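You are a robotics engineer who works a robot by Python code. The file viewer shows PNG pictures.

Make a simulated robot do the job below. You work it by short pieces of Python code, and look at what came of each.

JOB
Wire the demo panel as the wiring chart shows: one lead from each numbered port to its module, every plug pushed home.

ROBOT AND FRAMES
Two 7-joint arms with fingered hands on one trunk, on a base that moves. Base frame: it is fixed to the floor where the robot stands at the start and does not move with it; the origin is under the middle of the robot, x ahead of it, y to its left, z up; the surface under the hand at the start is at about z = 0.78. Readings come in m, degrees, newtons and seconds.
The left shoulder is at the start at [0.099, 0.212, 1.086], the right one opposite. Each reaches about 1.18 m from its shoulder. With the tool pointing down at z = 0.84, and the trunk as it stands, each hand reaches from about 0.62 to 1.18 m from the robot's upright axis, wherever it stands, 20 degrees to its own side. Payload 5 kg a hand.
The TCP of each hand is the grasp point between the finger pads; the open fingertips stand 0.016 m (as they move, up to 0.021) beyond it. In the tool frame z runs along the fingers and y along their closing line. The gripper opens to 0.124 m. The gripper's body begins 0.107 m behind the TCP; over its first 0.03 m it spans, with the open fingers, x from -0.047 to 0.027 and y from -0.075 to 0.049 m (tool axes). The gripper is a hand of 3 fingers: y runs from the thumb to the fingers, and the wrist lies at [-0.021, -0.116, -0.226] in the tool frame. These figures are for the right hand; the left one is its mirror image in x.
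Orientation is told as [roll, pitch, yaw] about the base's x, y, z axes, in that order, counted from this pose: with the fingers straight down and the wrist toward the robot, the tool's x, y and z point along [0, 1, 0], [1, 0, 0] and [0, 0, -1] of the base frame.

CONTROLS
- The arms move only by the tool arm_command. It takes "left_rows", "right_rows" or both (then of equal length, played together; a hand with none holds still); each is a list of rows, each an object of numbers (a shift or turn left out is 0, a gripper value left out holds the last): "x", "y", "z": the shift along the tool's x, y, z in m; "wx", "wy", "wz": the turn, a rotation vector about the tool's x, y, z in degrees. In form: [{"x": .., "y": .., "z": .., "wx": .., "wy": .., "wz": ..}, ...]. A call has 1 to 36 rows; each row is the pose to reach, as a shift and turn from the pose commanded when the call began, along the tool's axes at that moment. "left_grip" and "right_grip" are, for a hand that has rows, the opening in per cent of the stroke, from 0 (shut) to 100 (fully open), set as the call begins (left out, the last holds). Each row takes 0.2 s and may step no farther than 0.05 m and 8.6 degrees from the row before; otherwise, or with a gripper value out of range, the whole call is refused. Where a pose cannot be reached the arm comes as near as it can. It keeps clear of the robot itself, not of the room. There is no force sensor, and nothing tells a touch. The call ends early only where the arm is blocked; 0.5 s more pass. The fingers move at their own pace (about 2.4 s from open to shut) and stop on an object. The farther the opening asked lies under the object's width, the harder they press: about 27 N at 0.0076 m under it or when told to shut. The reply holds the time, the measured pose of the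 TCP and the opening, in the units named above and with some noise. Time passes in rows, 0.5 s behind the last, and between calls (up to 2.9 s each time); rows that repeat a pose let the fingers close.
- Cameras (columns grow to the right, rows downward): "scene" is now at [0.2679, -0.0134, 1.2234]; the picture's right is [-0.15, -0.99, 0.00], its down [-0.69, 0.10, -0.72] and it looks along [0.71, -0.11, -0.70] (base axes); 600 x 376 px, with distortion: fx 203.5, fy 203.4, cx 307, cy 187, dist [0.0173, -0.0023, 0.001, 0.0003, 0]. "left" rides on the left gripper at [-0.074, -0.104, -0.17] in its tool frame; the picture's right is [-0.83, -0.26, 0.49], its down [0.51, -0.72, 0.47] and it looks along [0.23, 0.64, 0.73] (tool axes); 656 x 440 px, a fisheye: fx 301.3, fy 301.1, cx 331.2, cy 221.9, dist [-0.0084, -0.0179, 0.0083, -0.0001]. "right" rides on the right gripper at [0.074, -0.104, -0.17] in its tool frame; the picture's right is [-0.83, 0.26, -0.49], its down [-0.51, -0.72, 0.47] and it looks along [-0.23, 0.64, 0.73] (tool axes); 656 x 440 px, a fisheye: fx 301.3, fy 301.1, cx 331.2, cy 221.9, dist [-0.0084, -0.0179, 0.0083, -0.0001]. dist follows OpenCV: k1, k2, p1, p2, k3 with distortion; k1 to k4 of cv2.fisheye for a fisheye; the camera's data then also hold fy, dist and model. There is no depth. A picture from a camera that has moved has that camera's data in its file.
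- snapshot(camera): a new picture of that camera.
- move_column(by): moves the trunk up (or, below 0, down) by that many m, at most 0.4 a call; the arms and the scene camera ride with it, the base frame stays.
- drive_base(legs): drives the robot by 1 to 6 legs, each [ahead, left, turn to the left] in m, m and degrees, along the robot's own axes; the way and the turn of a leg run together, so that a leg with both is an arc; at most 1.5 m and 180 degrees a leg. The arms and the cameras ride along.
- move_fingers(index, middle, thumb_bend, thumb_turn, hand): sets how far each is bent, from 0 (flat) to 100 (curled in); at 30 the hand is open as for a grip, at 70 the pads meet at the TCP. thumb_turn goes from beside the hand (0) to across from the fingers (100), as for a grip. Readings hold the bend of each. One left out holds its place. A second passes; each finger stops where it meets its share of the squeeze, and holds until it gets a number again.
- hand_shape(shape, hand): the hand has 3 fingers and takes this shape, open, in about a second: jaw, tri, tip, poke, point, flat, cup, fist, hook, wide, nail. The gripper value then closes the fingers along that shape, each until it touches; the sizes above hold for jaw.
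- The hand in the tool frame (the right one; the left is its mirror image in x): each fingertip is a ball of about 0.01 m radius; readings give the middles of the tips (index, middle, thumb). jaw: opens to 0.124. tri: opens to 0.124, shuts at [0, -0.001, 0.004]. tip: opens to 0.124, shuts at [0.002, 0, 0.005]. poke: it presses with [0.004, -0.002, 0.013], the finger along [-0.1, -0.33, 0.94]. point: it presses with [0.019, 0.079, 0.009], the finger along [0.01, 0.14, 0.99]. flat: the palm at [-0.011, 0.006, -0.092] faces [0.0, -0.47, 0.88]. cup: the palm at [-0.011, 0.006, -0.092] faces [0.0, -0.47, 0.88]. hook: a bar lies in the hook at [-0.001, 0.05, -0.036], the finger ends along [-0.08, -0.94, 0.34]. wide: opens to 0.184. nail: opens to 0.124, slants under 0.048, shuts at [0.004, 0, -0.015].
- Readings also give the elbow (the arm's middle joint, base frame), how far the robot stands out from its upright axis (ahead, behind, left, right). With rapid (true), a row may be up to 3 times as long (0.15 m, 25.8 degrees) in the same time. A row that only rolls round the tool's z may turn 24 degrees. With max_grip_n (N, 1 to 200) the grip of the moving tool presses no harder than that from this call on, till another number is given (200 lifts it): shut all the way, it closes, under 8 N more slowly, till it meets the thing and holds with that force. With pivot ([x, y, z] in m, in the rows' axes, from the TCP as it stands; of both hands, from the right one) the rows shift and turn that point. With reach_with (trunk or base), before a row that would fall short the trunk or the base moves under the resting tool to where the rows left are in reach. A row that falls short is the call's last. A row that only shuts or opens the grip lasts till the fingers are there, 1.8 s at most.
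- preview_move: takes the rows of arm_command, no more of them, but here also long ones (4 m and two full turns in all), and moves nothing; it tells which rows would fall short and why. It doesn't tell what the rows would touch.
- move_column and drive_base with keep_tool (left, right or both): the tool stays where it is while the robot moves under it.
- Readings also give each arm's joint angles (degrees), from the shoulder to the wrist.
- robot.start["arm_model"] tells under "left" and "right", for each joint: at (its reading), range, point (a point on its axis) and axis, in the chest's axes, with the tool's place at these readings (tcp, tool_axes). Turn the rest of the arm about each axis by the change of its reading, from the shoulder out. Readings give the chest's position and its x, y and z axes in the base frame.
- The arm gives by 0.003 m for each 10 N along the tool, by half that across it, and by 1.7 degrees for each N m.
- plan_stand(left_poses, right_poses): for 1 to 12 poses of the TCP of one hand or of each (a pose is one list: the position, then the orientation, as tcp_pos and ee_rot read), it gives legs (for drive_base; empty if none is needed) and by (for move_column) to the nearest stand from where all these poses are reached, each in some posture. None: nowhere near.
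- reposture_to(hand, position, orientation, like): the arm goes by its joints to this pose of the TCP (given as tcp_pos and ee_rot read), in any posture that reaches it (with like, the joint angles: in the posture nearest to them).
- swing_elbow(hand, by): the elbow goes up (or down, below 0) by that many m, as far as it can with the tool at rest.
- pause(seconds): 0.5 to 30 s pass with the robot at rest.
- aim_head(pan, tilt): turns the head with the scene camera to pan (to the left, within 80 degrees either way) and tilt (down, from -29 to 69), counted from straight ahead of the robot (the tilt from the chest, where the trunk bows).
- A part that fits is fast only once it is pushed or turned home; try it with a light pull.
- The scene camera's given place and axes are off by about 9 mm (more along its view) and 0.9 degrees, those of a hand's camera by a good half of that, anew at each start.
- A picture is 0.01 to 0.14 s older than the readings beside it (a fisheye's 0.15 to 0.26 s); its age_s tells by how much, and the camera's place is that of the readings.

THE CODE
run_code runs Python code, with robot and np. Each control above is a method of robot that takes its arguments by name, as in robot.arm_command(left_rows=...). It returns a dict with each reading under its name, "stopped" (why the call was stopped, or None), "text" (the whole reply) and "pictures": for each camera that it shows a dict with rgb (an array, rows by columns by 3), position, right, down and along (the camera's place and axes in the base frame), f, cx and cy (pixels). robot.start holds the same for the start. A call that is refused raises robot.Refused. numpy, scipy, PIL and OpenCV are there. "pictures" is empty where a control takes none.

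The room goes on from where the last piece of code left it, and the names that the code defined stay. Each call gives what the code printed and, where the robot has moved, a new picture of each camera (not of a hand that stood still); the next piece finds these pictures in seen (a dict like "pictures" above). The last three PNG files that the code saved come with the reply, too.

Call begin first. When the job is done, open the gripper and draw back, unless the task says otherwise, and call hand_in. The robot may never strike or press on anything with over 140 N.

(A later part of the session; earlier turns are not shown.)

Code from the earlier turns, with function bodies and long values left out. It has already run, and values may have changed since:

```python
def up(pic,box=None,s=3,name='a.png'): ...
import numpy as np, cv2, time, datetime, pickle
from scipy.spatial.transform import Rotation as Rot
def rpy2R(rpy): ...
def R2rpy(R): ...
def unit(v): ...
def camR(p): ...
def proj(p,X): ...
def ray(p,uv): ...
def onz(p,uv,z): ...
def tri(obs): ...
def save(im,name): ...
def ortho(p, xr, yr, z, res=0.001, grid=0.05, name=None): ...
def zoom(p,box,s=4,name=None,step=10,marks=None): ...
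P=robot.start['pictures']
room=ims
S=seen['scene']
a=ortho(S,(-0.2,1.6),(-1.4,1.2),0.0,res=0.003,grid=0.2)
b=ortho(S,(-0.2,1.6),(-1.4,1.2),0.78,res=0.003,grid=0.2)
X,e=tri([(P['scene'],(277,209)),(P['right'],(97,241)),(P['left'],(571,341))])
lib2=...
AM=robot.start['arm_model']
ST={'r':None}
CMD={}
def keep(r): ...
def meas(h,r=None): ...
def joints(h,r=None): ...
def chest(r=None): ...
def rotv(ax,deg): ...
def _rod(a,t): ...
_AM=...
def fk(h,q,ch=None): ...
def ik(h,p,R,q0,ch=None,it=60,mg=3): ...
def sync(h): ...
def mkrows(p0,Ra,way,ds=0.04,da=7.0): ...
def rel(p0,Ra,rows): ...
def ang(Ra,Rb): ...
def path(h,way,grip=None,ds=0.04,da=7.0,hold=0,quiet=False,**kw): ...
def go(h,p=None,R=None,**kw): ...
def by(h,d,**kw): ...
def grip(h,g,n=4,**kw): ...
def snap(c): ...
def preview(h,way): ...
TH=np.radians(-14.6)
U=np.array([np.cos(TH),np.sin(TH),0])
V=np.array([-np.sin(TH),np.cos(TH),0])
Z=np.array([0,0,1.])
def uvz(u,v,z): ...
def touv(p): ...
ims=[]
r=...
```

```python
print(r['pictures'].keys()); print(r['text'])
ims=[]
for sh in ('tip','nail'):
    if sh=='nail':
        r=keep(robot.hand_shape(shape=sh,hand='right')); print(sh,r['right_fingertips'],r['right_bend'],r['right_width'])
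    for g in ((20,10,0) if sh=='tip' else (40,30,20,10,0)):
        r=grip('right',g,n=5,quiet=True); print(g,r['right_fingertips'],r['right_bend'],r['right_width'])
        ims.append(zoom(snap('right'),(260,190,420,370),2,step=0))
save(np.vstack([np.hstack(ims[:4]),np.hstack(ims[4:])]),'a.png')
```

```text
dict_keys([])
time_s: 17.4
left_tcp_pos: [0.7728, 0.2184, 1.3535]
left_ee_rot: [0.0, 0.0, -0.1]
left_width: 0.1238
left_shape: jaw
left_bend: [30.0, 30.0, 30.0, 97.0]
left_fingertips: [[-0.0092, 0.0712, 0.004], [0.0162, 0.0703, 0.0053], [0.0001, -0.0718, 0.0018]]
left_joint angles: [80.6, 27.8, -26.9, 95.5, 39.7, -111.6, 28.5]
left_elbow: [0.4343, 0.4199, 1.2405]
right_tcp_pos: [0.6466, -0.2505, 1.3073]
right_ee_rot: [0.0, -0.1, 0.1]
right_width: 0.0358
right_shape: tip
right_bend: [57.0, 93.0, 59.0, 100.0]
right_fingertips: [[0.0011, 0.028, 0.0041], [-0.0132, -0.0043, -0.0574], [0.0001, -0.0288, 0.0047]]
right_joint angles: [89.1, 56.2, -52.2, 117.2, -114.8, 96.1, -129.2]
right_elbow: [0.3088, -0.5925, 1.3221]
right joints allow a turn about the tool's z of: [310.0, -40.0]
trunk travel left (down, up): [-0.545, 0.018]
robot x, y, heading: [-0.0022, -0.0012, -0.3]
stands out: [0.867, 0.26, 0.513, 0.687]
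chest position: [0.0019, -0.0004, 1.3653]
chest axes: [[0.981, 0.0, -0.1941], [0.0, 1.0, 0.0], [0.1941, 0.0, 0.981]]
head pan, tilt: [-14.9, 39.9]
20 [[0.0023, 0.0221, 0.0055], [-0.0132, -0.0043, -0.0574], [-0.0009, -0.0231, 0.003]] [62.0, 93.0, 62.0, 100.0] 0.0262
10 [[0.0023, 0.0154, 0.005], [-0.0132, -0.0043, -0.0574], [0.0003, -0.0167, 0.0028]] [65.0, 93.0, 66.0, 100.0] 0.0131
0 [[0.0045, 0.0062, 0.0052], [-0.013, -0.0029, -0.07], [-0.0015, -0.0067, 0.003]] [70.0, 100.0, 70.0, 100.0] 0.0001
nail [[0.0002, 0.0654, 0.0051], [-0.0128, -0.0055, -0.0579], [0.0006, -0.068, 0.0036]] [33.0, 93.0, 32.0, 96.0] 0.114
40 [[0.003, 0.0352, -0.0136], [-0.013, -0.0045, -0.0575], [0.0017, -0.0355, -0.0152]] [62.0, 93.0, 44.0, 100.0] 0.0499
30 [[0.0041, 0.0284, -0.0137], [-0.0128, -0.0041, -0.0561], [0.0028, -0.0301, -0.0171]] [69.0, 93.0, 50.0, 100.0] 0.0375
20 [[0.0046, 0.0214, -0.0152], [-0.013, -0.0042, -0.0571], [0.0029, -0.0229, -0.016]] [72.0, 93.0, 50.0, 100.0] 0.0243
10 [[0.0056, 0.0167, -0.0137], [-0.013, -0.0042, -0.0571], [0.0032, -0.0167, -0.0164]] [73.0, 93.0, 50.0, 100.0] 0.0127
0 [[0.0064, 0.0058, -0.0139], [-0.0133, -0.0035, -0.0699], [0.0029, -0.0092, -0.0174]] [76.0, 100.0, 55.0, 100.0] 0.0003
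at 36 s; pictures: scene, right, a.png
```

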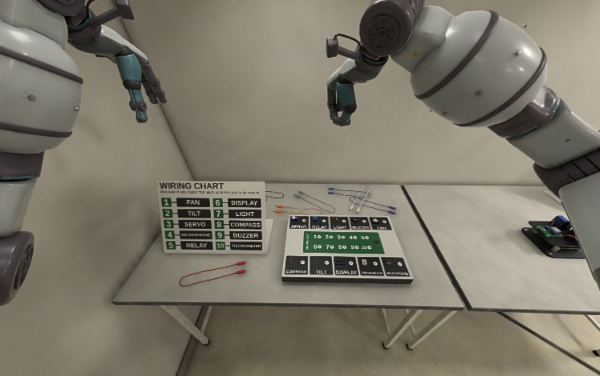

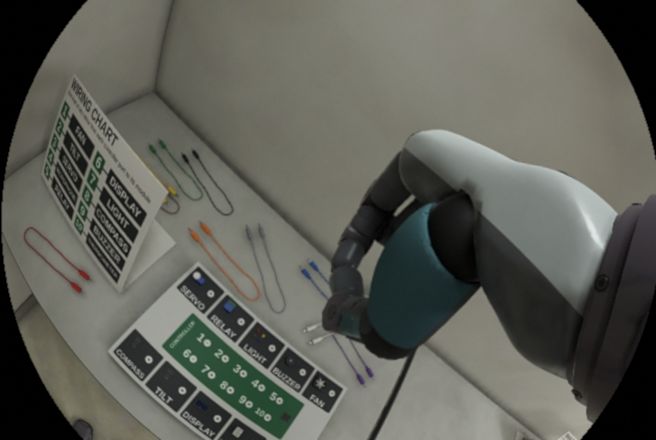

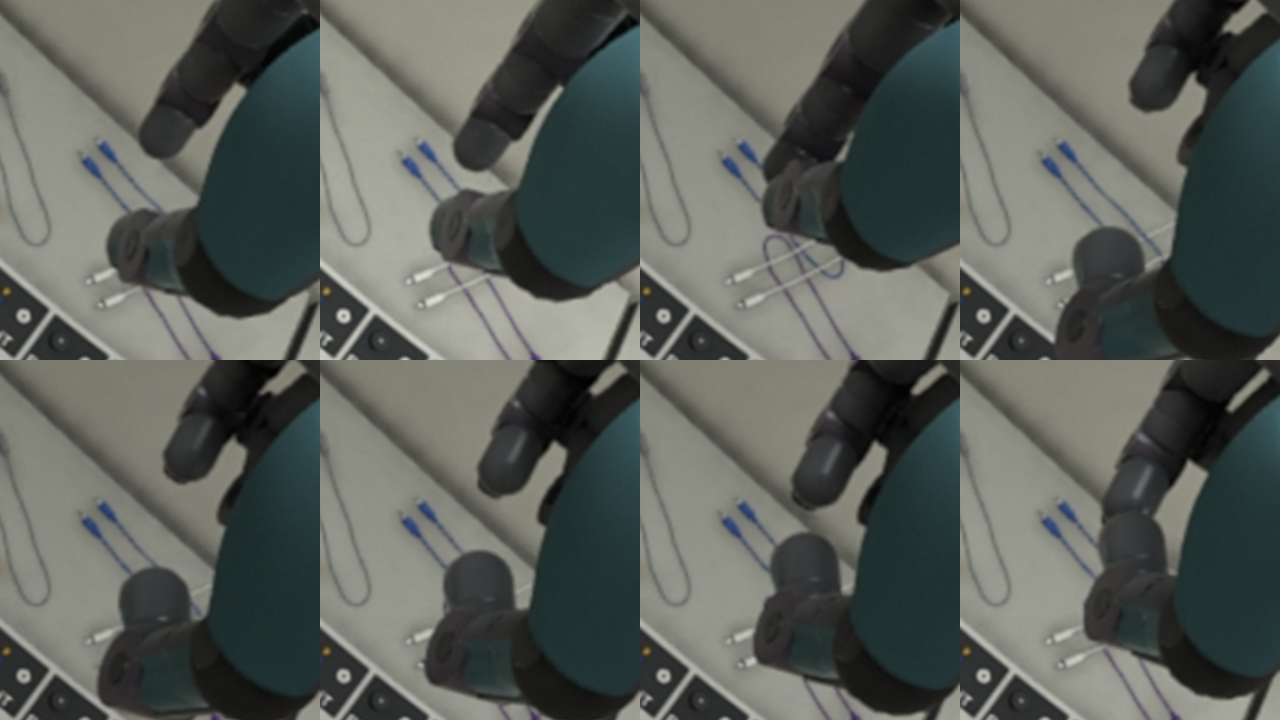

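```python
pl=snap('left'); pr=snap('right'); ps=snap('scene')
def vline(obs):
    A=[];b=[]
    for p,uv in obs:
        d=ray(p,uv); n=unit([-d[1],d[0]]); A.append(n); b.append(n@p['position'][:2])
    X=np.linalg.lstsq(np.array(A),np.array(b),rcond=None)[0]; return X,np.array(A)@X-b
X,e=vline([(pl,(88,4)),(pl,(220,133)),(pr,(168,25)),(pr,(157,80)),(ps,(165,122)),(room[1],(333,60))]); print('corner',touv(np.r_[X,0]),e)
X,e=tri([(pl,(343,237)),(pr,(154,91))]); print('table corner',touv(X),e)
X,e=tri([(pl,(321,305)),(pr,(74,72)),(ps,(156,181))]); print('chart tl',touv(X),e)
X,e=tri([(pl,(546,253)),(pr,(168,190)),(ps,(265,181))]); print('chart tr',touv(X),e)
X,e=tri([(pl,(547,353)),(pr,(119,289)),(ps,(266,255))]); print('chart br',touv(X),e)
print('plate',touv(onz(pr,(175,242),0.775)))
print(touv(onz(ps,[(112,301),(468,309),(402,185),(280,278),(413,281),(388,215),(290,214)],0.775)).round(3))
im=cv2.resize(ps['rgb'],None,fx=2,fy=2,interpolation=cv2.INTER_CUBIC)
for h in ('left','right'):
    t,R,pts,axs=fk(h,joints(h))
    cam=t+R@np.array([0.074*(1 if h=='right' else -1),-0.104,-0.17])
    for X,rad in [(pts[3],.06),(pts[4],.06),((pts[4]+pts[5])/2,.08),(pts[5],.06),(pts[6],.04),(t,.01),(cam,.03)]:
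        d=unit(X-ps['position']); a=unit(np.cross(d,Z)); b=np.cross(d,a); th=np.linspace(0,2*np.pi,40)[:,None]
        uv=proj(ps,X+rad*(np.cos(th)*a+np.sin(th)*b))*2+0.5
        if uv.min()>-5000: cv2.polylines(im,[uv.round().astype(np.int32)],True,(255,255,0),1)
save(im,'a.png')
```

```text
corner [1.14985547 0.71052362 0.        ] [ 0.00483388 -0.002584   -0.0003031   0.00075878 -0.00761468  0.00493063]
table corner [1.10402884 0.65698    0.78919126] [array([0. , 0.3]), array([ 0.2, -0.2])]
chart tl [0.79382381 0.60671673 1.02876834] [array([-1.8,  5.3]), array([ 2.6, -0.2]), array([ 0.9, -0.9])]
chart tr [0.77890584 0.17475572 1.03556871] [array([-0.5,  0.1]), array([-0.2,  1.1]), array([-0. , -0.4])]
chart br [0.62691623 0.17804366 0.76836314] [array([-3.2,  2.3]), array([0.2, 3. ]), array([ 1., -2.])]
plate [0.81812195 0.1737464  0.775     ]
[[ 0.445  0.681  0.775]
 [ 0.412 -0.527  0.775]
 [ 1.066 -0.547  0.775]
 [ 0.517  0.112  0.775]
 [ 0.505 -0.383  0.775]
 [ 0.832 -0.393  0.775]
 [ 0.84   0.094  0.775]]
at 40 s; pictures: a.png
```

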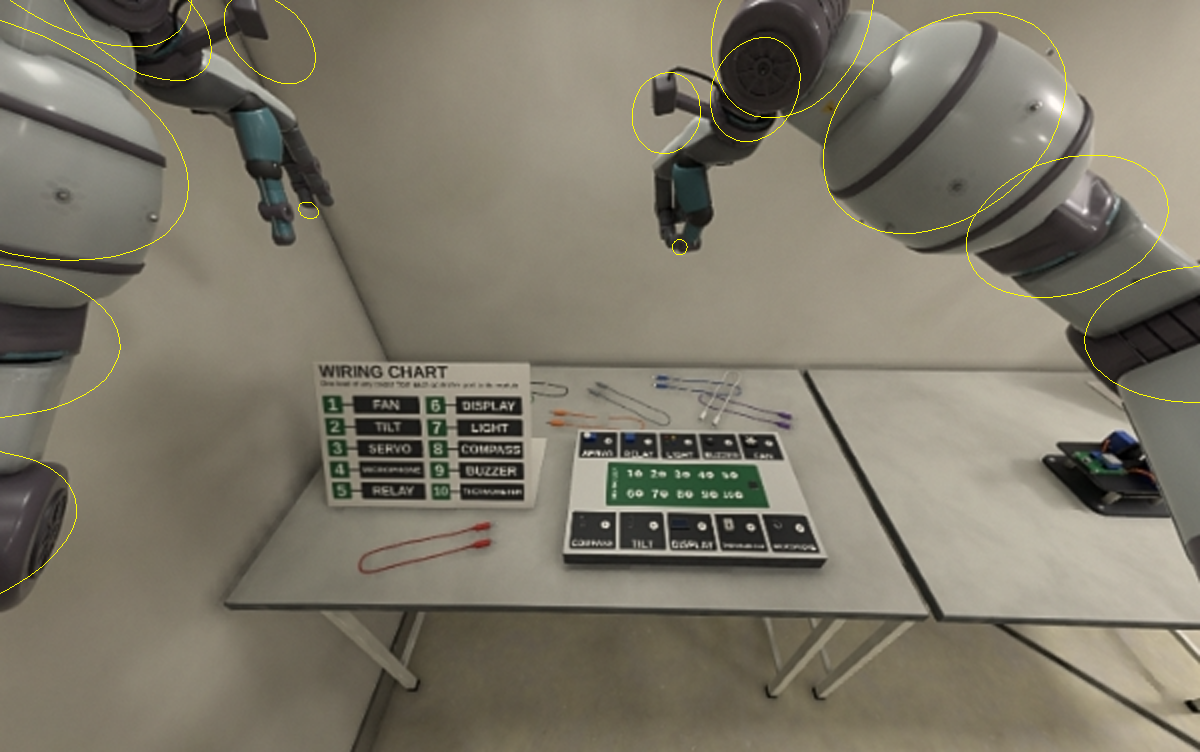

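```python
lib3 = r'''
ZT=0.775
def sgn(h): return 1 if h=='right' else -1
HS=np.array([[-0.012,-0.045,-0.135,0.045],[-0.005,0.0,-0.10,0.04],[0,-0.045,-0.07,0.027],[0,0.035,-0.06,0.018],[0,-0.035,-0.035,0.015],[0.074,-0.104,-0.175,0.028],[0.04,-0.1,-0.18,0.025]])
SN=['ua1','ua2','elbow','p4','bulge1','bulge2','fa','wrist','flange','handb','palm','thumbb','idx','thumb','cam','camarm']
def spheres(h,q,ch=None):
    t,R,p,ax=fk(h,q,ch)
    S=[np.r_[p[2],.065],np.r_[(p[2]+p[3])/2,.065],np.r_[p[3],.07],np.r_[p[4],.06]]
    for f,r in ((.3,.088),(.5,.085),(.78,.058)): S.append(np.r_[p[4]+(p[5]-p[4])*f,r])
    S+= [np.r_[p[5],.072],np.r_[p[6],.05]]
    H=HS.copy(); H[:,0]*=sgn(h); H[:,:3]=H[:,:3]@R.T+t
    return np.vstack([S,H])
def dbox(P,lo,hi):
    d=np.maximum(np.array(lo)-P,P-np.array(hi)); return np.linalg.norm(np.maximum(d,0),axis=1)+np.minimum(d.max(1),0)
def dseg2(P,a,b):
    a=np.array(a);b=np.array(b); t=np.clip((P-a)@(b-a)/((b-a)@(b-a)),0,1); return np.linalg.norm(P-a-t[:,None]*(b-a),axis=1)
PANELH=[0.83]
def envd(S):
    P=touv(S[:,:3]); r=S[:,3]; o={}
    o['table']=dbox(P,(0.42,-2,0.7),(1.12,0.68,ZT))-r
    o['panel']=dbox(P,(0.5,-0.39,0.7),(0.82,0.11,PANELH[0]))-r
    dv=np.maximum(0,np.maximum(0.172-P[:,1],P[:,1]-0.61))
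    d2=np.minimum(dseg2(P[:,[0,2]],(0.625,0.775),(0.782,1.04)),dseg2(P[:,[0,2]],(0.625,0.78),(0.82,0.78)))
    d2=np.minimum(d2,dseg2(P[:,[0,2]],(0.74,0.96),(0.80,0.78)))
    o['chart']=np.hypot(dv,d2)-r
    o['lwall']=0.71-P[:,1]-r; o['bwall']=1.14-P[:,0]-r
    o['demo']=dbox(P,(0.55,-1.6,0.7),(1.1,-0.82,1.15))-r
    return o
def clear(h,q,ch=None,other=None,detail=False):
    S=spheres(h,q,ch); o=envd(S)
    for k in ('table','panel'): o[k]=o[k]+np.r_[np.zeros(9),0.01,0.015,0.03,0.04,0.06,0.0,0.0]
    cp,cR=ch or chest()
    T=np.array([np.r_[cp+cR@np.array(a),r] for a,r in (((0,0,-0.05),.15),((0,0,-0.25),.14),((0.06,0,0.22),.13))])
    o['self']=(np.linalg.norm(S[:,None,:3]-T[None,:,:3],axis=2)-S[:,None,3]-T[None,:,3]).min(1); o['self'][:2]=1
    if other is not None: o['other']=(np.linalg.norm(S[:,None,:3]-other[None,:,:3],axis=2)-S[:,None,3]-other[None,:,3]).min(1)
    k=min(o,key=lambda k:o[k].min())
    if detail: return {k:(round(float(v.min()),3),SN[v.argmin()]) for k,v in o.items() if v.min()<0.12}
    return float(o[k].min()),k+':'+SN[o[k].argmin()]
def oth(h): return 'left' if h=='right' else 'right'
def osph(h): return spheres(oth(h),joints(oth(h)))
def jm(h,q):
    rg=_AM[h]['rg']; return float(np.minimum(q-rg[:,0],rg[:,1]-q).min())
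_rng=np.random.default_rng(0)
def sols(h,p,R,ch=None,other=None,n=16,q0=None,near=0.0):
    rg=_AM[h]['rg']; out=[]
    for i in range(n):
        if q0 is not None and i<n//2: s=q0+(_rng.normal(size=7)*25 if i else 0)
        else: s=rg[:,0]+(rg[:,1]-rg[:,0])*(0.15+0.7*_rng.random(7))
        q,e=ik(h,p,R,s,ch,it=40,mg=6)
        if e<1e-3:
            c,w=clear(h,q,ch,other); sc=min(c,0.07)+0.001*min(jm(h,q),25)
            if q0 is not None: sc-=near*np.abs(q-q0).max()
            out.append((sc,round(c,3),w,round(jm(h,q)),np.round(q)))
    out.sort(key=lambda a:-a[0]); return out
def simway(h,way,q=None,start=None,ch=None,other='cur'):
    q=joints(h) if q is None else q
    if isinstance(other,str): other=osph(h)
    worst=(9,''); em=0; m=999
    for p,R in mkrows(*(start or CMD[h]),[(np.array(p,float),R) for p,R in way],0.03,6):
        q,e=ik(h,p,R,q,ch,it=15,mg=1); em=max(em,e); m=min(m,jm(h,q))
        c=clear(h,q,ch,other); worst=min(worst,c)
    return dict(clear=round(worst[0],3),what=worst[1],ikerr=round(em,4),jm=round(m),q=np.round(q))
def mkchest(u,v,head,col):
    x=np.interp(col,[0,.15,.27],[.0847,.0602,.0037]); z=np.interp(col,[0,.15,.27],[1.0988,1.2371,1.3653]); pt=np.interp(col,[0,.15,.27],[36.2,28.2,11.3])
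    Rz=rotv(Z,head+np.degrees(TH)); return uvz(u,v,0)+Rz@np.array([x,0,z]),Rz@rotv([0,1,0],pt)
def tdir(a): a=np.radians(a); return np.cos(a)*U+np.sin(a)*V
def Rins(h,az,beta=45):
    # plug axis a_tool=(s*sin b,0,cos b) points down; fingers lean toward azimuth az (table frame)
    s=sgn(h); b=np.radians(beta); d=tdir(az)
    z=np.sin(b)*d-np.cos(b)*Z; x=s*(-np.cos(b)*d-np.sin(b)*Z)
    return np.stack([x,np.cross(z,x),z],1)
def Rpick(h,az,beta=45):
    # plug axis a_tool=(s*sin b,0,cos b) lies level, pin toward azimuth az
    s=sgn(h); b=np.radians(beta); d=tdir(az)
    z=np.cos(b)*d-np.sin(b)*Z; x=s*(np.sin(b)*d+np.cos(b)*Z)
    return np.stack([x,np.cross(z,x),z],1)
def status():
    for h in ('left','right'): print(h,touv(meas(h)[0]).round(3),joints(h),clear(h,joints(h),other=osph(h),detail=True))
'''
open('lib3.py','w').write(lib3); exec(lib3)
status()
t0=time.time()
for col in (0.0,0.15,0.27):
  for bu in (0,-0.12):
    ch=mkchest(bu,-0.12,0,col); s=''
    for az in (-60,-30,0,30,60,90,120):
        w=[]
        for (u,v) in ((0.57,0.02),(0.57,-0.34),(0.78,0.02),(0.78,-0.34)):
            o=sols('right',uvz(u,v,0.85),Rins('right',az),ch,n=8)
            w.append('%d'%o[0][3] if o and o[0][1]>0.02 else 'x')
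        s+=' | %d: '%az+','.join(w)
    print(col,bu,s)
print(time.time()-t0)
```

```text
left [0.693 0.406 1.354] [  80.6   27.8  -26.9   95.5   39.7 -111.6   28.5] {}
right [ 0.689 -0.079  1.307] [  89.1   56.2  -52.2  117.2 -114.8   96.1 -129.2] {}
0.0 0  | -60: 6,x,23,23 | -30: 11,x,33,21 | 0: 7,x,34,28 | 30: 12,13,22,34 | 60: x,26,46,30 | 90: 35,17,30,6 | 120: 16,10,x,x
0.0 -0.12  | -60: 22,10,23,35 | -30: 6,8,39,39 | 0: 22,16,46,48 | 30: 29,29,46,46 | 60: x,39,27,11 | 90: 27,18,x,x | 120: 9,6,x,x
0.15 0  | -60: 7,x,20,31 | -30: 19,x,39,29 | 0: 16,9,43,37 | 30: 21,21,42,50 | 60: 33,34,43,27 | 90: 47,28,15,12 | 120: 29,14,x,x
0.15 -0.12  | -60: 6,19,23,48 | -30: 28,17,36,48 | 0: 30,24,19,54 | 30: 37,38,26,56 | 60: 50,42,26,23 | 90: 35,9,x,x | 120: 14,7,x,x
0.27 0  | -60: 22,22,25,45 | -30: 35,20,36,47 | 0: 32,26,32,27 | 30: 28,38,36,51 | 60: 48,49,34,30 | 90: 38,15,x,x | 120: 21,6,x,x
0.27 -0.12  | -60: 26,36,12,49 | -30: 32,35,27,59 | 0: 47,42,34,46 | 30: 26,56,29,35 | 60: 29,28,x,x | 90: 28,20,x,x | 120: x,x,x,x
30.786437034606934
at 40 s; pictures: none, as the robot has not moved
```

```python
def base():
    x,y,hd=ST['r']['robot x, y, heading']; return np.r_[touv([x,y,0])[:2],hd-np.degrees(TH)]
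def drive(u,v,hd=0,**kw):
    b=base(); legs=[]
    if abs(hd-b[2])>0.7: legs.append([0,0,float(hd-b[2])]); cur=hd
    else: cur=b[2]
    d=np.array([u,v])-b[:2]; c,s=np.cos(np.radians(cur)),np.sin(np.radians(cur))
    if np.linalg.norm(d)>0.005: legs.append([float(c*d[0]+s*d[1]),float(-s*d[0]+c*d[1]),0])
    r=keep(robot.drive_base(legs=legs,**kw)); sync('left'); sync('right'); print('base',base().round(3)); return r
def column(d,**kw):
    r=keep(robot.move_column(by=float(d),**kw)); sync('left'); sync('right'); print('column',r['trunk travel left (down, up)'],r['chest position']); return r
drive(-0.04,-0.12,0)
column(-0.06)
keep(robot.aim_head(pan=0,tilt=40))
status()
```

```text
base [-0.03  -0.116  0.2  ]
column [-0.485, 0.079] [-0.0319, -0.1133, 1.3066]
left [0.733 0.103 1.294] [  89.3   28.9  -25.4  101.2   41.1 -115.    30.7] {}
right [ 0.61  -0.366  1.248] [  96.4   57.4  -47.5  122.  -113.9   99.3 -127.4] {}
at 49 s; pictures: scene, right, left
```

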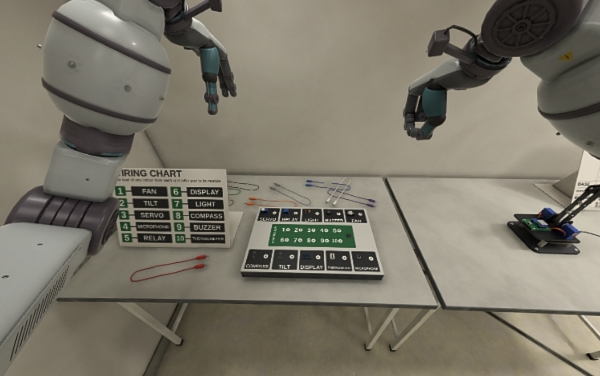

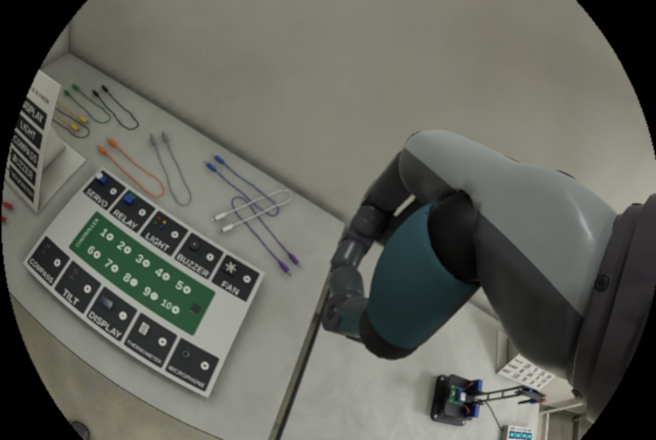

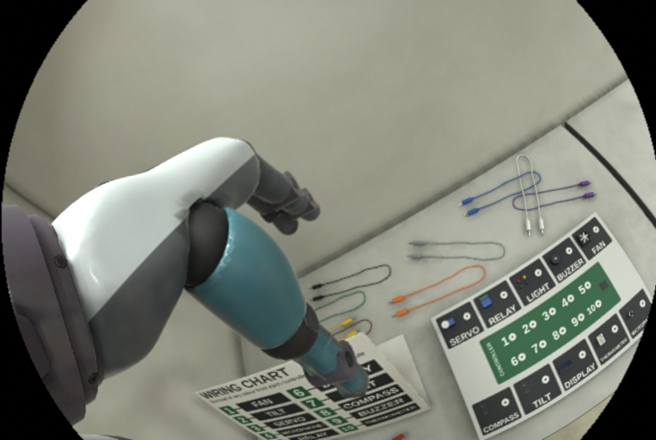

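```python
lib4=r'''
def Rt(r,p,y): return rpy2R([r,p,y+np.degrees(TH)])
class Halt(Exception): pass
def mv(h,way,minc=0.015,**kw):
    if isinstance(way,tuple): way=[way]
    s=simway(h,way)
    if s['clear']<minc or s['ikerr']>0.004: raise Halt(str(s))
    r=path(h,way,**kw)
    if r.get('bad'): raise Halt('fell short')
    return r
def rep(h,p,R,q=None,minc=0.02,**kw):
    if q is None:
        o=sols(h,p,R,other=osph(h),q0=joints(h),near=0.0003,n=20)
        if not o or o[0][1]<minc: raise Halt('no posture %s'%str(o[:1]))
        q=o[0][4]
    q0=joints(h); os_=osph(h)
    w=min(clear(h,q0+(q-q0)*f,other=os_) for f in np.linspace(0,1,25))
    if w[0]<minc: raise Halt('joint way %s q=%s'%(str(w),q))
    r=keep(robot.reposture_to(hand=h,position=[float(a) for a in p],orientation=[float(a) for a in R2rpy(R)],like=[float(a) for a in q]))
    CMD[h]=(np.array(p,float),R); pm,Rm=meas(h)
    print('rep',h,'err',np.round((pm-p)*1000,1),round(ang(R,Rm),1),joints(h),'asked',q)
    if np.linalg.norm(pm-p)>0.01 or r['stopped']: sync(h); raise Halt('reposture short')
    return r
'''
open('lib4.py','w').write(lib4); exec(lib4)
CAL={'right':[],'left':[]}
poses=[(uvz(0.62,-0.30,1.05),Rt(0,0,0)),(uvz(0.62,-0.25,0.95),Rt(0,0,0)),(uvz(0.64,-0.2,0.95),Rt(15,10,40)),(uvz(0.70,-0.15,0.93),Rins('right',30)),(uvz(0.70,-0.25,0.93),Rins('right',0)),(uvz(0.66,-0.25,0.97),Rins('right',60,25))]
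for p,R in poses:
    mv('right',(p,R),hold=1)
    CAL['right'].append(snap('right'))
    print(clear('right',joints('right'),other=osph('right'),detail=True))
I=[c['rgb'] for c in CAL['right']]
save(np.vstack([np.hstack(I[0:2]),np.hstack(I[2:4]),np.hstack(I[4:6])]),'a.png')
```

```text
right [ 0.5252 -0.4459  1.0463] [-0.1, 0.0, -14.4] err [ 0.8  0.7 -3.7] 0.2 w 0.0003 q [81.3, 53.5, -58.1, 125.4, -133.8, 88.3, -118.7]
{}
right [ 0.5356 -0.3978  0.9476] [0.0, 0.0, -14.5] err [-1.4  0.4 -2.4] 0.1 w 0.0003 q [75.2, 48.1, -64.3, 122.9, -145.1, 85.0, -114.1]
{}
right [ 0.569  -0.3538  0.9525] [15.2, 9.8, 25.5] err [0.1 1.1 2.5] 0.3 w 0.0003 q [79.8, 44.0, -61.6, 103.9, -104.3, 70.0, -161.9]
{}
Traceback (most recent call last):
  File "code11", line 30, in <module>
    mv('right',(p,R),hold=1)
    ~~^^^^^^^^^^^^^^^^^^^^^^
Halt: {'clear': 0.143, 'what': 'panel:cam', 'ikerr': np.float64(0.0454), 'jm': 1, 'q': array([ 127.,   36., -137.,  101., -163.,  -17., -171.])}
at 59 s; pictures: scene, right
```

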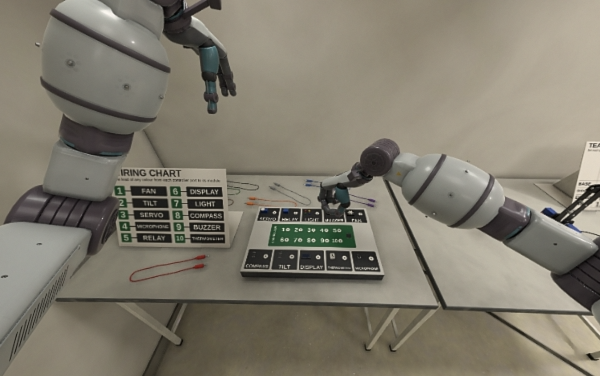

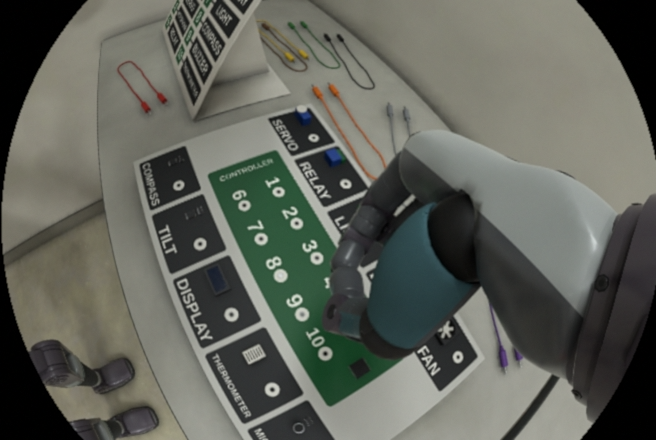

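```python
for i in range(5):
    r=keep(robot.pause(seconds=0.5)); print(r['time_s'],np.round((meas('right')[0]-CMD['right'][0])*1000,1),r['right_ee_rot'],r['chest position'])
CAL['right'][-1]=snap('right')
mv('right',(uvz(0.66,-0.25,1.08),CMD['right'][1]))
p,R=uvz(0.72,-0.2,1.08),Rins('right',30)
for o in sols('right',p,R,other=osph('right'),n=20)[:8]: print(o)
for nm,(p,R) in dict(pickO=(uvz(0.88,0.14,0.79),Rpick('right',70)),pickB=(uvz(1.02,-0.13,0.79),Rpick('right',70)),ins=(uvz(0.68,-0.1,0.85),Rins('right',30))).items():
    print(nm)
    for o in sols('right',p,R,other=osph('right'),n=20)[:5]: print(o)
```

```text
61.6 [0.3 1.  2.1] [15.2, 9.8, 25.5] [-0.03, -0.1143, 1.305]
62.5 [0.3 1.  2.1] [15.2, 9.8, 25.5] [-0.03, -0.1143, 1.305]
63.5 [0.3 1.  2.1] [15.2, 9.8, 25.5] [-0.03, -0.1143, 1.305]
64.4 [0.3 1.  2.1] [15.2, 9.8, 25.5] [-0.03, -0.1143, 1.305]
65.4 [0.3 1.  2.1] [15.2, 9.8, 25.5] [-0.03, -0.1143, 1.305]
right [ 0.5762 -0.4086  1.0803] [15.2, 9.7, 25.5] err [ 0.5 -0.3  0.3] 0.4 w 0.0003 q [88.2, 46.6, -56.4, 102.2, -94.9, 79.1, -164.4]
(0.095, 0.198, 'demo:p4', 42, array([ 82.,  47., -55., 102., 102., -58., -94.]))
(0.095, 0.231, 'demo:p4', 42, array([ 70.,  38., -36., 102., -88.,  71.,  88.]))
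(0.095, 0.208, 'demo:p4', 39, array([ 110.,   52.,  -93.,  102.,  125.,  -39., -105.]))
(0.095, 0.214, 'demo:p4', 42, array([ 75.,  43., -44., 102., -84.,  65.,  87.]))
(0.095, 0.207, 'demo:p4', 40, array([ 109.,   52.,  -92.,  102.,  124.,  -40., -104.]))
(0.095, 0.194, 'demo:p4', 42, array([ 87.,  49., -61., 102., 106., -54., -95.]))
(0.095, 0.226, 'demo:p4', 42, array([ 119.,   51., -105.,  102.,  -46.,   35.,   69.]))
(0.09365970091061926, 0.147, 'table:elbow', 24, array([ 61.,  21., -14., 102.,  77., -91., -94.]))
pickO
(0.03613869433970951, 0.012, 'panel:handb', 24, array([ 78.,   1., -77.,  53.,  12., -35., 114.]))
(0.03133964552554622, 0.012, 'panel:handb', 19, array([ 68.,  -4., -53.,  53.,   6., -37.,  93.]))
(0.030940417642155875, 0.012, 'panel:handb', 19, array([ 67.,  -4., -52.,  53.,   5., -37.,  92.]))
(0.029989922878210083, 0.012, 'panel:handb', 18, array([  98.,   -2., -120.,   53.,   21.,  -28.,  154.]))
(0.024541407044721894, 0.012, 'panel:handb', 12, array([ 100.,   -3., -126.,   53.,   21.,  -27.,  160.]))
pickB
(0.0619578793001971, 0.037, 'panel:wrist', 25, array([ 80.,   5., -50.,  27.,  61., -22.,  39.]))
(0.06192932213849195, 0.037, 'panel:wrist', 25, array([ 80.,   5., -50.,  27.,  61., -22.,  39.]))
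(0.06192885173487418, 0.037, 'panel:wrist', 25, array([ 78.,   3., -39.,  27.,  54., -24.,  35.]))
(0.06186050648511557, 0.037, 'panel:wrist', 25, array([ 85.,   8., -77.,  27.,  82., -15.,  46.]))
(0.06047155626494976, 0.037, 'panel:wrist', 23, array([ 76.,   0., -23.,  27.,  43., -27.,  29.]))
ins
(0.08845045506026072, 0.063, 'panel:cam', 46, array([ 61.,  35., -54.,  98., -97.,  49.,  82.]))
(0.08843590913221644, 0.063, 'panel:cam', 46, array([ 76.,  41., -75.,  98.,  94., -35., -98.]))
(0.08843165597339364, 0.063, 'panel:cam', 46, array([ 91.,  42., -96.,  98., -72.,  23.,  77.]))
(0.0884294017777868, 0.063, 'panel:cam', 46, array([ 76.,  41., -75.,  98.,  94., -35., -98.]))
(0.08842891582883394, 0.063, 'panel:cam', 46, array([ 79.,  41., -80.,  98.,  97., -32., -98.]))
at 68 s; pictures: scene, right
```

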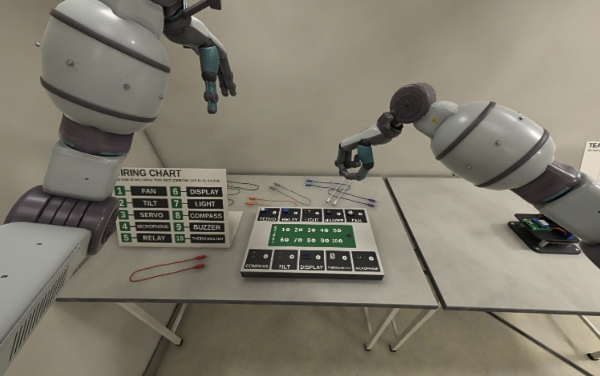

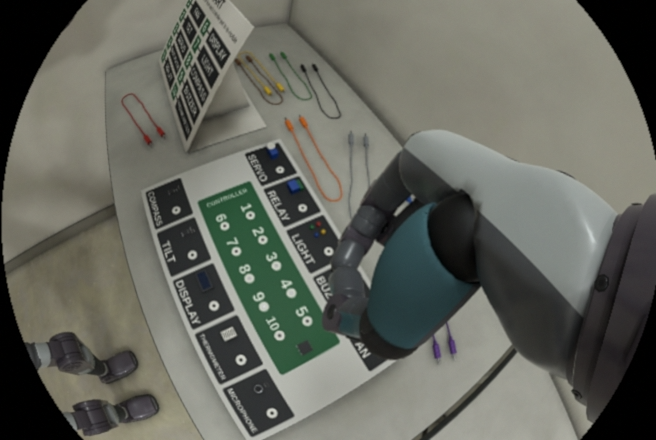

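```python
rep('right',uvz(0.72,-0.2,1.08),Rins('right',30),q=np.array([80,45,-55,102,-78,57,85.]))
CAL['right'].append(snap('right'))
poses=[(uvz(0.70,-0.15,0.95),Rins('right',30)),(uvz(0.74,-0.25,0.95),Rins('right',0)),(uvz(0.66,-0.1,0.97),Rins('right',60,25))]
for p,R in poses:
    mv('right',(p,R),hold=1)
    CAL['right'].append(snap('right'))
    print(clear('right',joints('right'),other=osph('right'),detail=True))
I=[c['rgb'] for c in CAL['right']]
save(np.vstack([np.hstack(I[0:2]),np.hstack(I[4:6])]),'a.png')
```

```text
rep right err [ 0.8 -0.9 -0.4] 0.3 [ 82.   46.7 -54.  101.6 -77.9  58.8  85.8] asked [ 80.  45. -55. 102. -78.  57.  85.]
right [ 0.6393 -0.3216  0.9503] [-44.9, 0.1, 105.2] err [-0.3  0.   0.3] 0.2 w 0.0003 q [73.2, 43.3, -58.6, 101.8, -86.1, 49.6, 84.2]
{}
right [ 0.6523 -0.4292  0.9494] [-45.2, -0.1, 75.5] err [-0.8 -0.7 -0.6] 0.2 w 0.0003 q [69.9, 50.1, -57.0, 107.5, -116.8, 40.3, 123.7]
{}
right [ 0.6124 -0.2623  0.9696] [-25.1, 0.1, 135.7] err [-1.1  0.8 -0.4] 0.3 w 0.0003 q [85.7, 29.8, -64.4, 86.7, -72.4, 84.3, 72.8]
{}
at 86 s; pictures: scene, right, a.png
```

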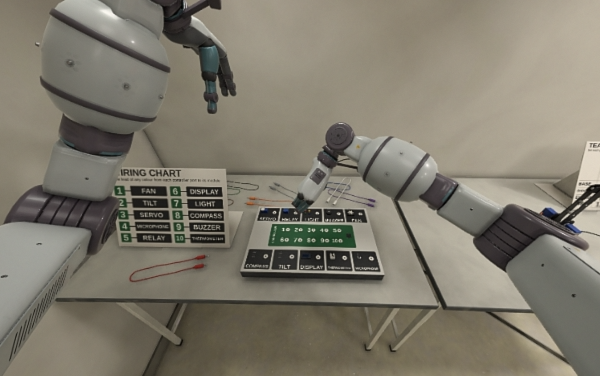

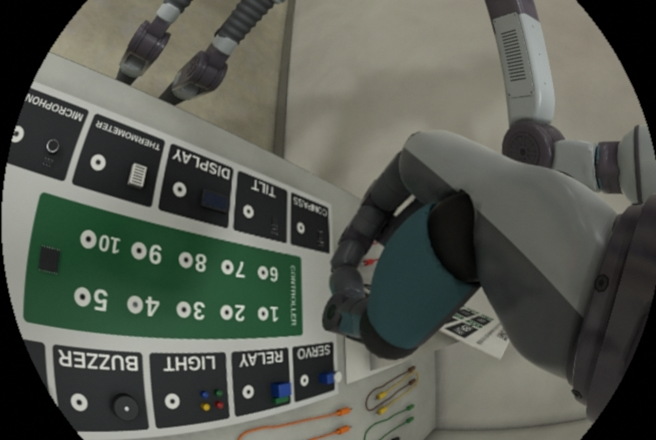

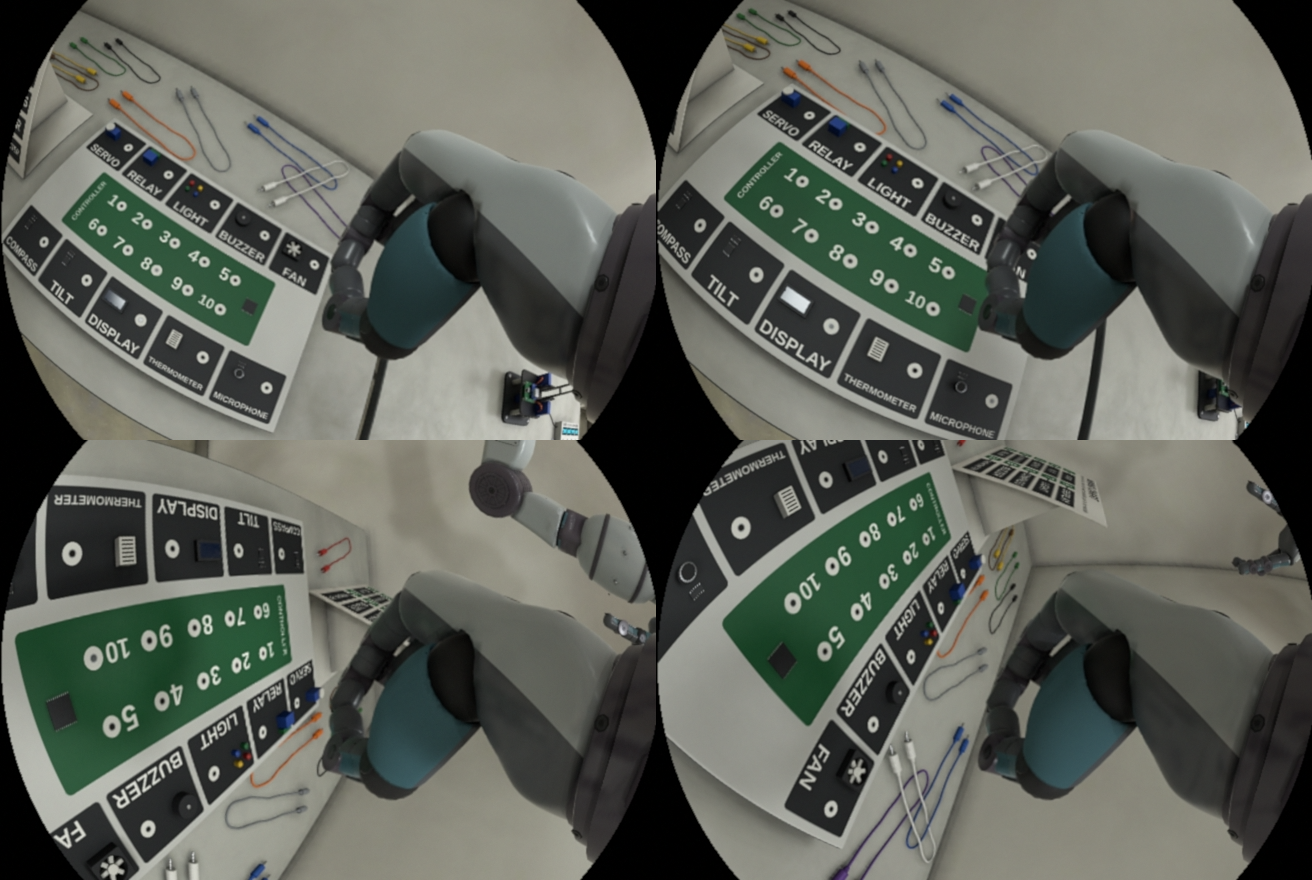

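```python
from scipy.optimize import least_squares
C=CAL['right']
for uvs in [((236,280),(111,286)),((202,357),(71,113)),((128,147),(296,262))]:
    X,e=tri([(C[0],uvs[0]),(C[4],uvs[1])]); print(touv(X),e)
names=['SERVO','RELAY','LIGHT','BUZZER','FAN','1','2','3','4','5','6','7','8','9','10','COMPASS','TILT','DISPLAY','THERMO','MIC']
px=[(128,147),(168,172),(215,204),(265,235),(314,264),(122,206),(148,223),(175,242),(205,261),(236,280),(102,230),(128,250),(157,270),(188,290),(221,309),(43,242),(86,281),(141,321),(202,357),(266,388)]
ZP=X[2]
SK=onz(C[0],px,0.805)
lib5=r'''
def patch(p,X,half=0.016,res=0.0002,e1=None,e2=None):
    e1=-V if e1 is None else e1; e2=-U if e2 is None else e2
    g=np.arange(-round(half/res),round(half/res)+1)*res
    W=np.asarray(X)+g[None,:,None]*e1+g[:,None,None]*e2
    uv=proj(p,W).astype(np.float32)
    return cv2.remap(p['rgb'],uv[...,0],uv[...,1],cv2.INTER_CUBIC)
'''
exec(lib5)
rows=[np.hstack([patch(c,SK[i],res=0.0003) for i in (0,3,5,7,9,10,12,14,16,18)]) for c in C]
save(np.vstack(rows),'a.png')
```

```text
[ 0.67371154 -0.24977723  0.82900566] [array([-0.3,  0.6]), array([0.7, 1.2])]
[ 0.55805794 -0.2535176   0.82403592] [array([0. , 0.1]), array([0.2, 0.2])]
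[0.76708876 0.01549574 0.82438973] [array([-0.5,  0.6]), array([0.4, 0.9])]
at 86 s; pictures: a.png
```

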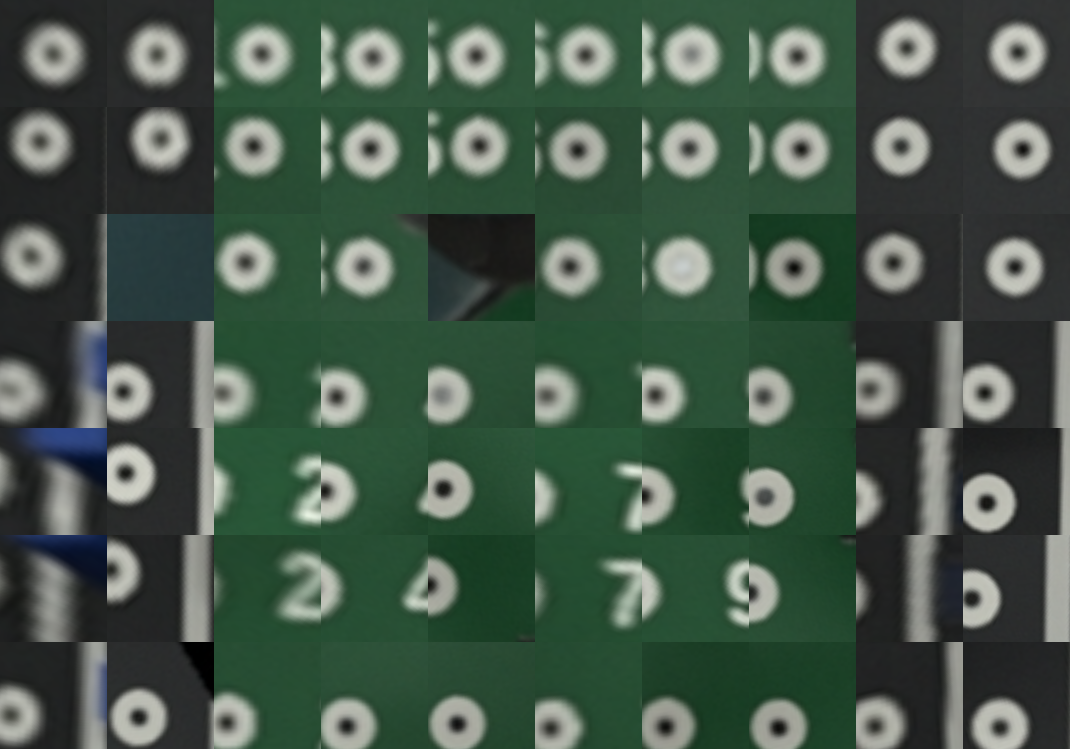

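```python
lib5=r'''
def patch(p,X,half=0.016,res=0.0002,e1=None,e2=None):
    e1=-V if e1 is None else e1; e2=-U if e2 is None else e2
    g=np.arange(-round(half/res),round(half/res)+1)*res
    W=np.asarray(X)+g[None,:,None]*e1+g[:,None,None]*e2
    uv=proj(p,W).astype(np.float32)
    return cv2.remap(p['rgb'],uv[...,0],uv[...,1],cv2.INTER_CUBIC)
def ringtpl(res,rr=0.0083):
    n=int(0.0108/res); g=np.arange(-n,n+1)*res; r=np.hypot(*np.meshgrid(g,g))
    t=((r<rr)&(r>0.0024)).astype(np.float32); return cv2.GaussianBlur(t,(0,0),0.0007/res)
def findring(p,X,srch=0.006,res=0.0003):
    uv=proj(p,X)
    if not (8<uv[0]<p['rgb'].shape[1]-8 and 8<uv[1]<p['rgb'].shape[0]-8): return None,0
    im=patch(p,X,0.0108+srch,res)[...,2].astype(np.float32); t=ringtpl(res)
    m=cv2.matchTemplate(im,t,cv2.TM_CCOEFF_NORMED); i,j=np.unravel_index(m.argmax(),m.shape)
    if i in (0,m.shape[0]-1) or j in (0,m.shape[1]-1): return None,0
    di=0.5*(m[i-1,j]-m[i+1,j])/(m[i-1,j]-2*m[i,j]+m[i+1,j]); dj=0.5*(m[i,j-1]-m[i,j+1])/(m[i,j-1]-2*m[i,j]+m[i,j+1])
    c=(m.shape[0]-1)/2
    return X-V*(j+dj-c)*res-U*(i+di-c)*res,float(m[i,j])
COR={'right':np.zeros(6),'left':np.zeros(6),'scene':np.zeros(6)}
def cor(p,c):
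    if 'raw' in p: p=p['raw']
    R=camR(p); o=dict(p); o['raw']=p; o['position']=p['position']+R@c[:3]
    R2=R@Rot.from_rotvec(c[3:6]).as_matrix(); o['right'],o['down'],o['along']=R2.T
    return o
def snap(c):
    o=cor(robot.snapshot(camera=c)['pictures'][c],COR[c]); o['cam']=c; return o
'''
open('lib5.py','w').write(lib5); exec(lib5)
def detect(pics,SK,srch):
    obs=[]
    for k,(h,c) in enumerate(pics):
        cc=cor(c,COR[h])
        for i in range(20):
            X,s=findring(cc,SK[i],srch)
            if s>0.86: obs.append((k,i,proj(cc,X)))
    return obs
def bundle(pics,obs,SK,hands):
    K=np.array([o[0] for o in obs]); I=np.array([o[1] for o in obs]); UV=np.array([o[2] for o in obs])
    def un(x):
        S=np.c_[x[:40].reshape(20,2),np.full(20,x[40])]; return S,{h:x[41+6*j:47+6*j] for j,h in enumerate(hands)}
    def f(x):
        S,cs=un(x); r=np.zeros_like(UV)
        for k,(h,c) in enumerate(pics):
            m=K==k
            if m.any(): r[m]=proj(cor(c,cs[h]),S[I[m]])-UV[m]
        return np.r_[r.ravel(),np.concatenate([cs[h]/np.r_[[0.005]*3,[0.008]*3] for h in hands])]
    x0=np.r_[SK[:,:2].ravel(),SK[:,2].mean(),np.concatenate([COR[h] for h in hands])]
    s=least_squares(f,x0,loss='soft_l1',x_scale=0.001); S,cs=un(s.x); r=f(s.x)[:2*len(obs)].reshape(-1,2)
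    for k in range(len(pics)):
        if (K==k).any(): print(k,pics[k][0],(K==k).sum(),r[K==k].mean(0).round(2),r[K==k].std(0).round(2))
    for h in hands: print(h,(cs[h][:3]*1000).round(2),np.degrees(cs[h][3:]).round(2)); COR[h]=cs[h]
    print('z',S[0,2]); return S
SK=onz(C[0],px,0.825)
pics=[('right',c) for c in C]
for srch in (0.016,0.004):
    obs=detect(pics,SK,srch); SK=bundle(pics,obs,SK,['right'])
for n,s in zip(names,touv(SK)): print(n,s.round(4))
```

```text
0 right 20 [-0.32 -0.99] [0.04 0.24]
1 right 20 [0.3  0.79] [0.17 0.09]
2 right 15 [-0.02 -0.12] [0.24 0.57]
3 right 19 [0.21 0.25] [0.1  0.08]
4 right 18 [ 0.46 -0.22] [0.1  0.25]
5 right 18 [-0.37 -0.03] [0.26 0.14]
6 right 18 [-0.33  0.09] [0.22 0.09]
right [-1.28  2.4   1.95] [ 0.03 -0.13  0.34]
z 0.8207898499858948
0 right 20 [-0.32 -0.99] [0.04 0.24]
1 right 20 [0.3  0.79] [0.17 0.09]
2 right 15 [-0.02 -0.12] [0.23 0.57]
3 right 19 [0.21 0.25] [0.1  0.08]
4 right 18 [ 0.46 -0.22] [0.1  0.25]
5 right 18 [-0.37 -0.03] [0.26 0.14]
6 right 18 [-0.33  0.09] [0.22 0.09]
right [-1.28  2.41  1.95] [ 0.03 -0.13  0.34]
z 0.8207989497033403
SERVO [0.77   0.0186 0.8208]
RELAY [ 0.7686 -0.0724  0.8208]
LIGHT [ 0.7671 -0.1635  0.8208]
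BUZZER [ 0.7659 -0.2546  0.8208]
FAN [ 0.7642 -0.3461  0.8208]
1 [ 0.6798 -0.0459  0.8208]
2 [ 0.679  -0.0961  0.8208]
3 [ 0.6782 -0.1462  0.8208]
4 [ 0.6775 -0.1961  0.8208]
5 [ 0.6768 -0.2463  0.8208]
6 [ 0.6318 -0.0452  0.8208]
7 [ 0.631  -0.0952  0.8208]
8 [ 0.6302 -0.1454  0.8208]
9 [ 0.6294 -0.1955  0.8208]
10 [ 0.6287 -0.2456  0.8208]
COMPASS [0.5635 0.0221 0.8208]
TILT [ 0.5621 -0.069   0.8208]
DISPLAY [ 0.5607 -0.1601  0.8208]
THERMO [ 0.5593 -0.2513  0.8208]
MIC [ 0.5575 -0.3424  0.8208]
at 86 s; pictures: none, as the robot has not moved
```

```python
def settle(s=0.5): return keep(robot.pause(seconds=s))
mv('right',[(uvz(0.68,-0.3,1.1),Rins('right',45)),(uvz(0.68,-0.5,1.15),Rins('right',30))])
keep(robot.hand_shape(shape='tip',hand='left')); grip('left',10,quiet=True)
poses=[(uvz(0.62,0.02,1.12),Rt(0,0,0)),(uvz(0.62,-0.03,0.98),Rt(0,0,0)),(uvz(0.64,-0.08,0.97),Rt(-15,10,-40)),(uvz(0.70,-0.12,0.95),Rins('left',-30)),(uvz(0.74,-0.05,0.96),Rins('left',0)),(uvz(0.66,-0.18,0.98),Rins('left',-60,25))]
q=joints('left'); st=CMD['left']
for p,R in poses:
    s=simway('left',[(p,R)],q,st); print(s); q=s['q']; st=(p,R)
```

```text
right [ 0.5309 -0.6561  1.1476] [-45.0, 0.1, 105.2] err [-1.1 -0.8 -2.4] 0.2 w 0.0003 q [76.7, 68.9, -41.0, 92.9, -54.5, 75.8, 62.4]
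{'clear': 0.213, 'what': 'table:elbow', 'ikerr': np.float64(0.0), 'jm': 1, 'q': array([  71.,   32.,  -33.,  125.,   37., -113.,   48.])}
{'clear': 0.169, 'what': 'table:elbow', 'ikerr': np.float64(0.0), 'jm': 4, 'q': array([  61.,   31.,  -42.,  123.,   25., -102.,   51.])}
{'clear': 0.17, 'what': 'chart:bulge2', 'ikerr': np.float64(0.0), 'jm': 16, 'q': array([ 66.,  28., -38., 104.,  61., -90.,  15.])}
{'clear': 0.137, 'what': 'chart:wrist', 'ikerr': np.float64(0.0), 'jm': 27, 'q': array([ 63.,  33., -43., 101.,  82., -61., -94.])}
{'clear': 0.141, 'what': 'chart:wrist', 'ikerr': np.float64(0.0), 'jm': 36, 'q': array([ 59.,  35., -40., 108.,  53., -56., -59.])}
{'clear': 0.134, 'what': 'chart:bulge2', 'ikerr': np.float64(0.0), 'jm': 23, 'q': array([  79.,   21.,  -52.,   85.,   97.,  -92., -103.])}
at 97 s; pictures: scene, right, left
```

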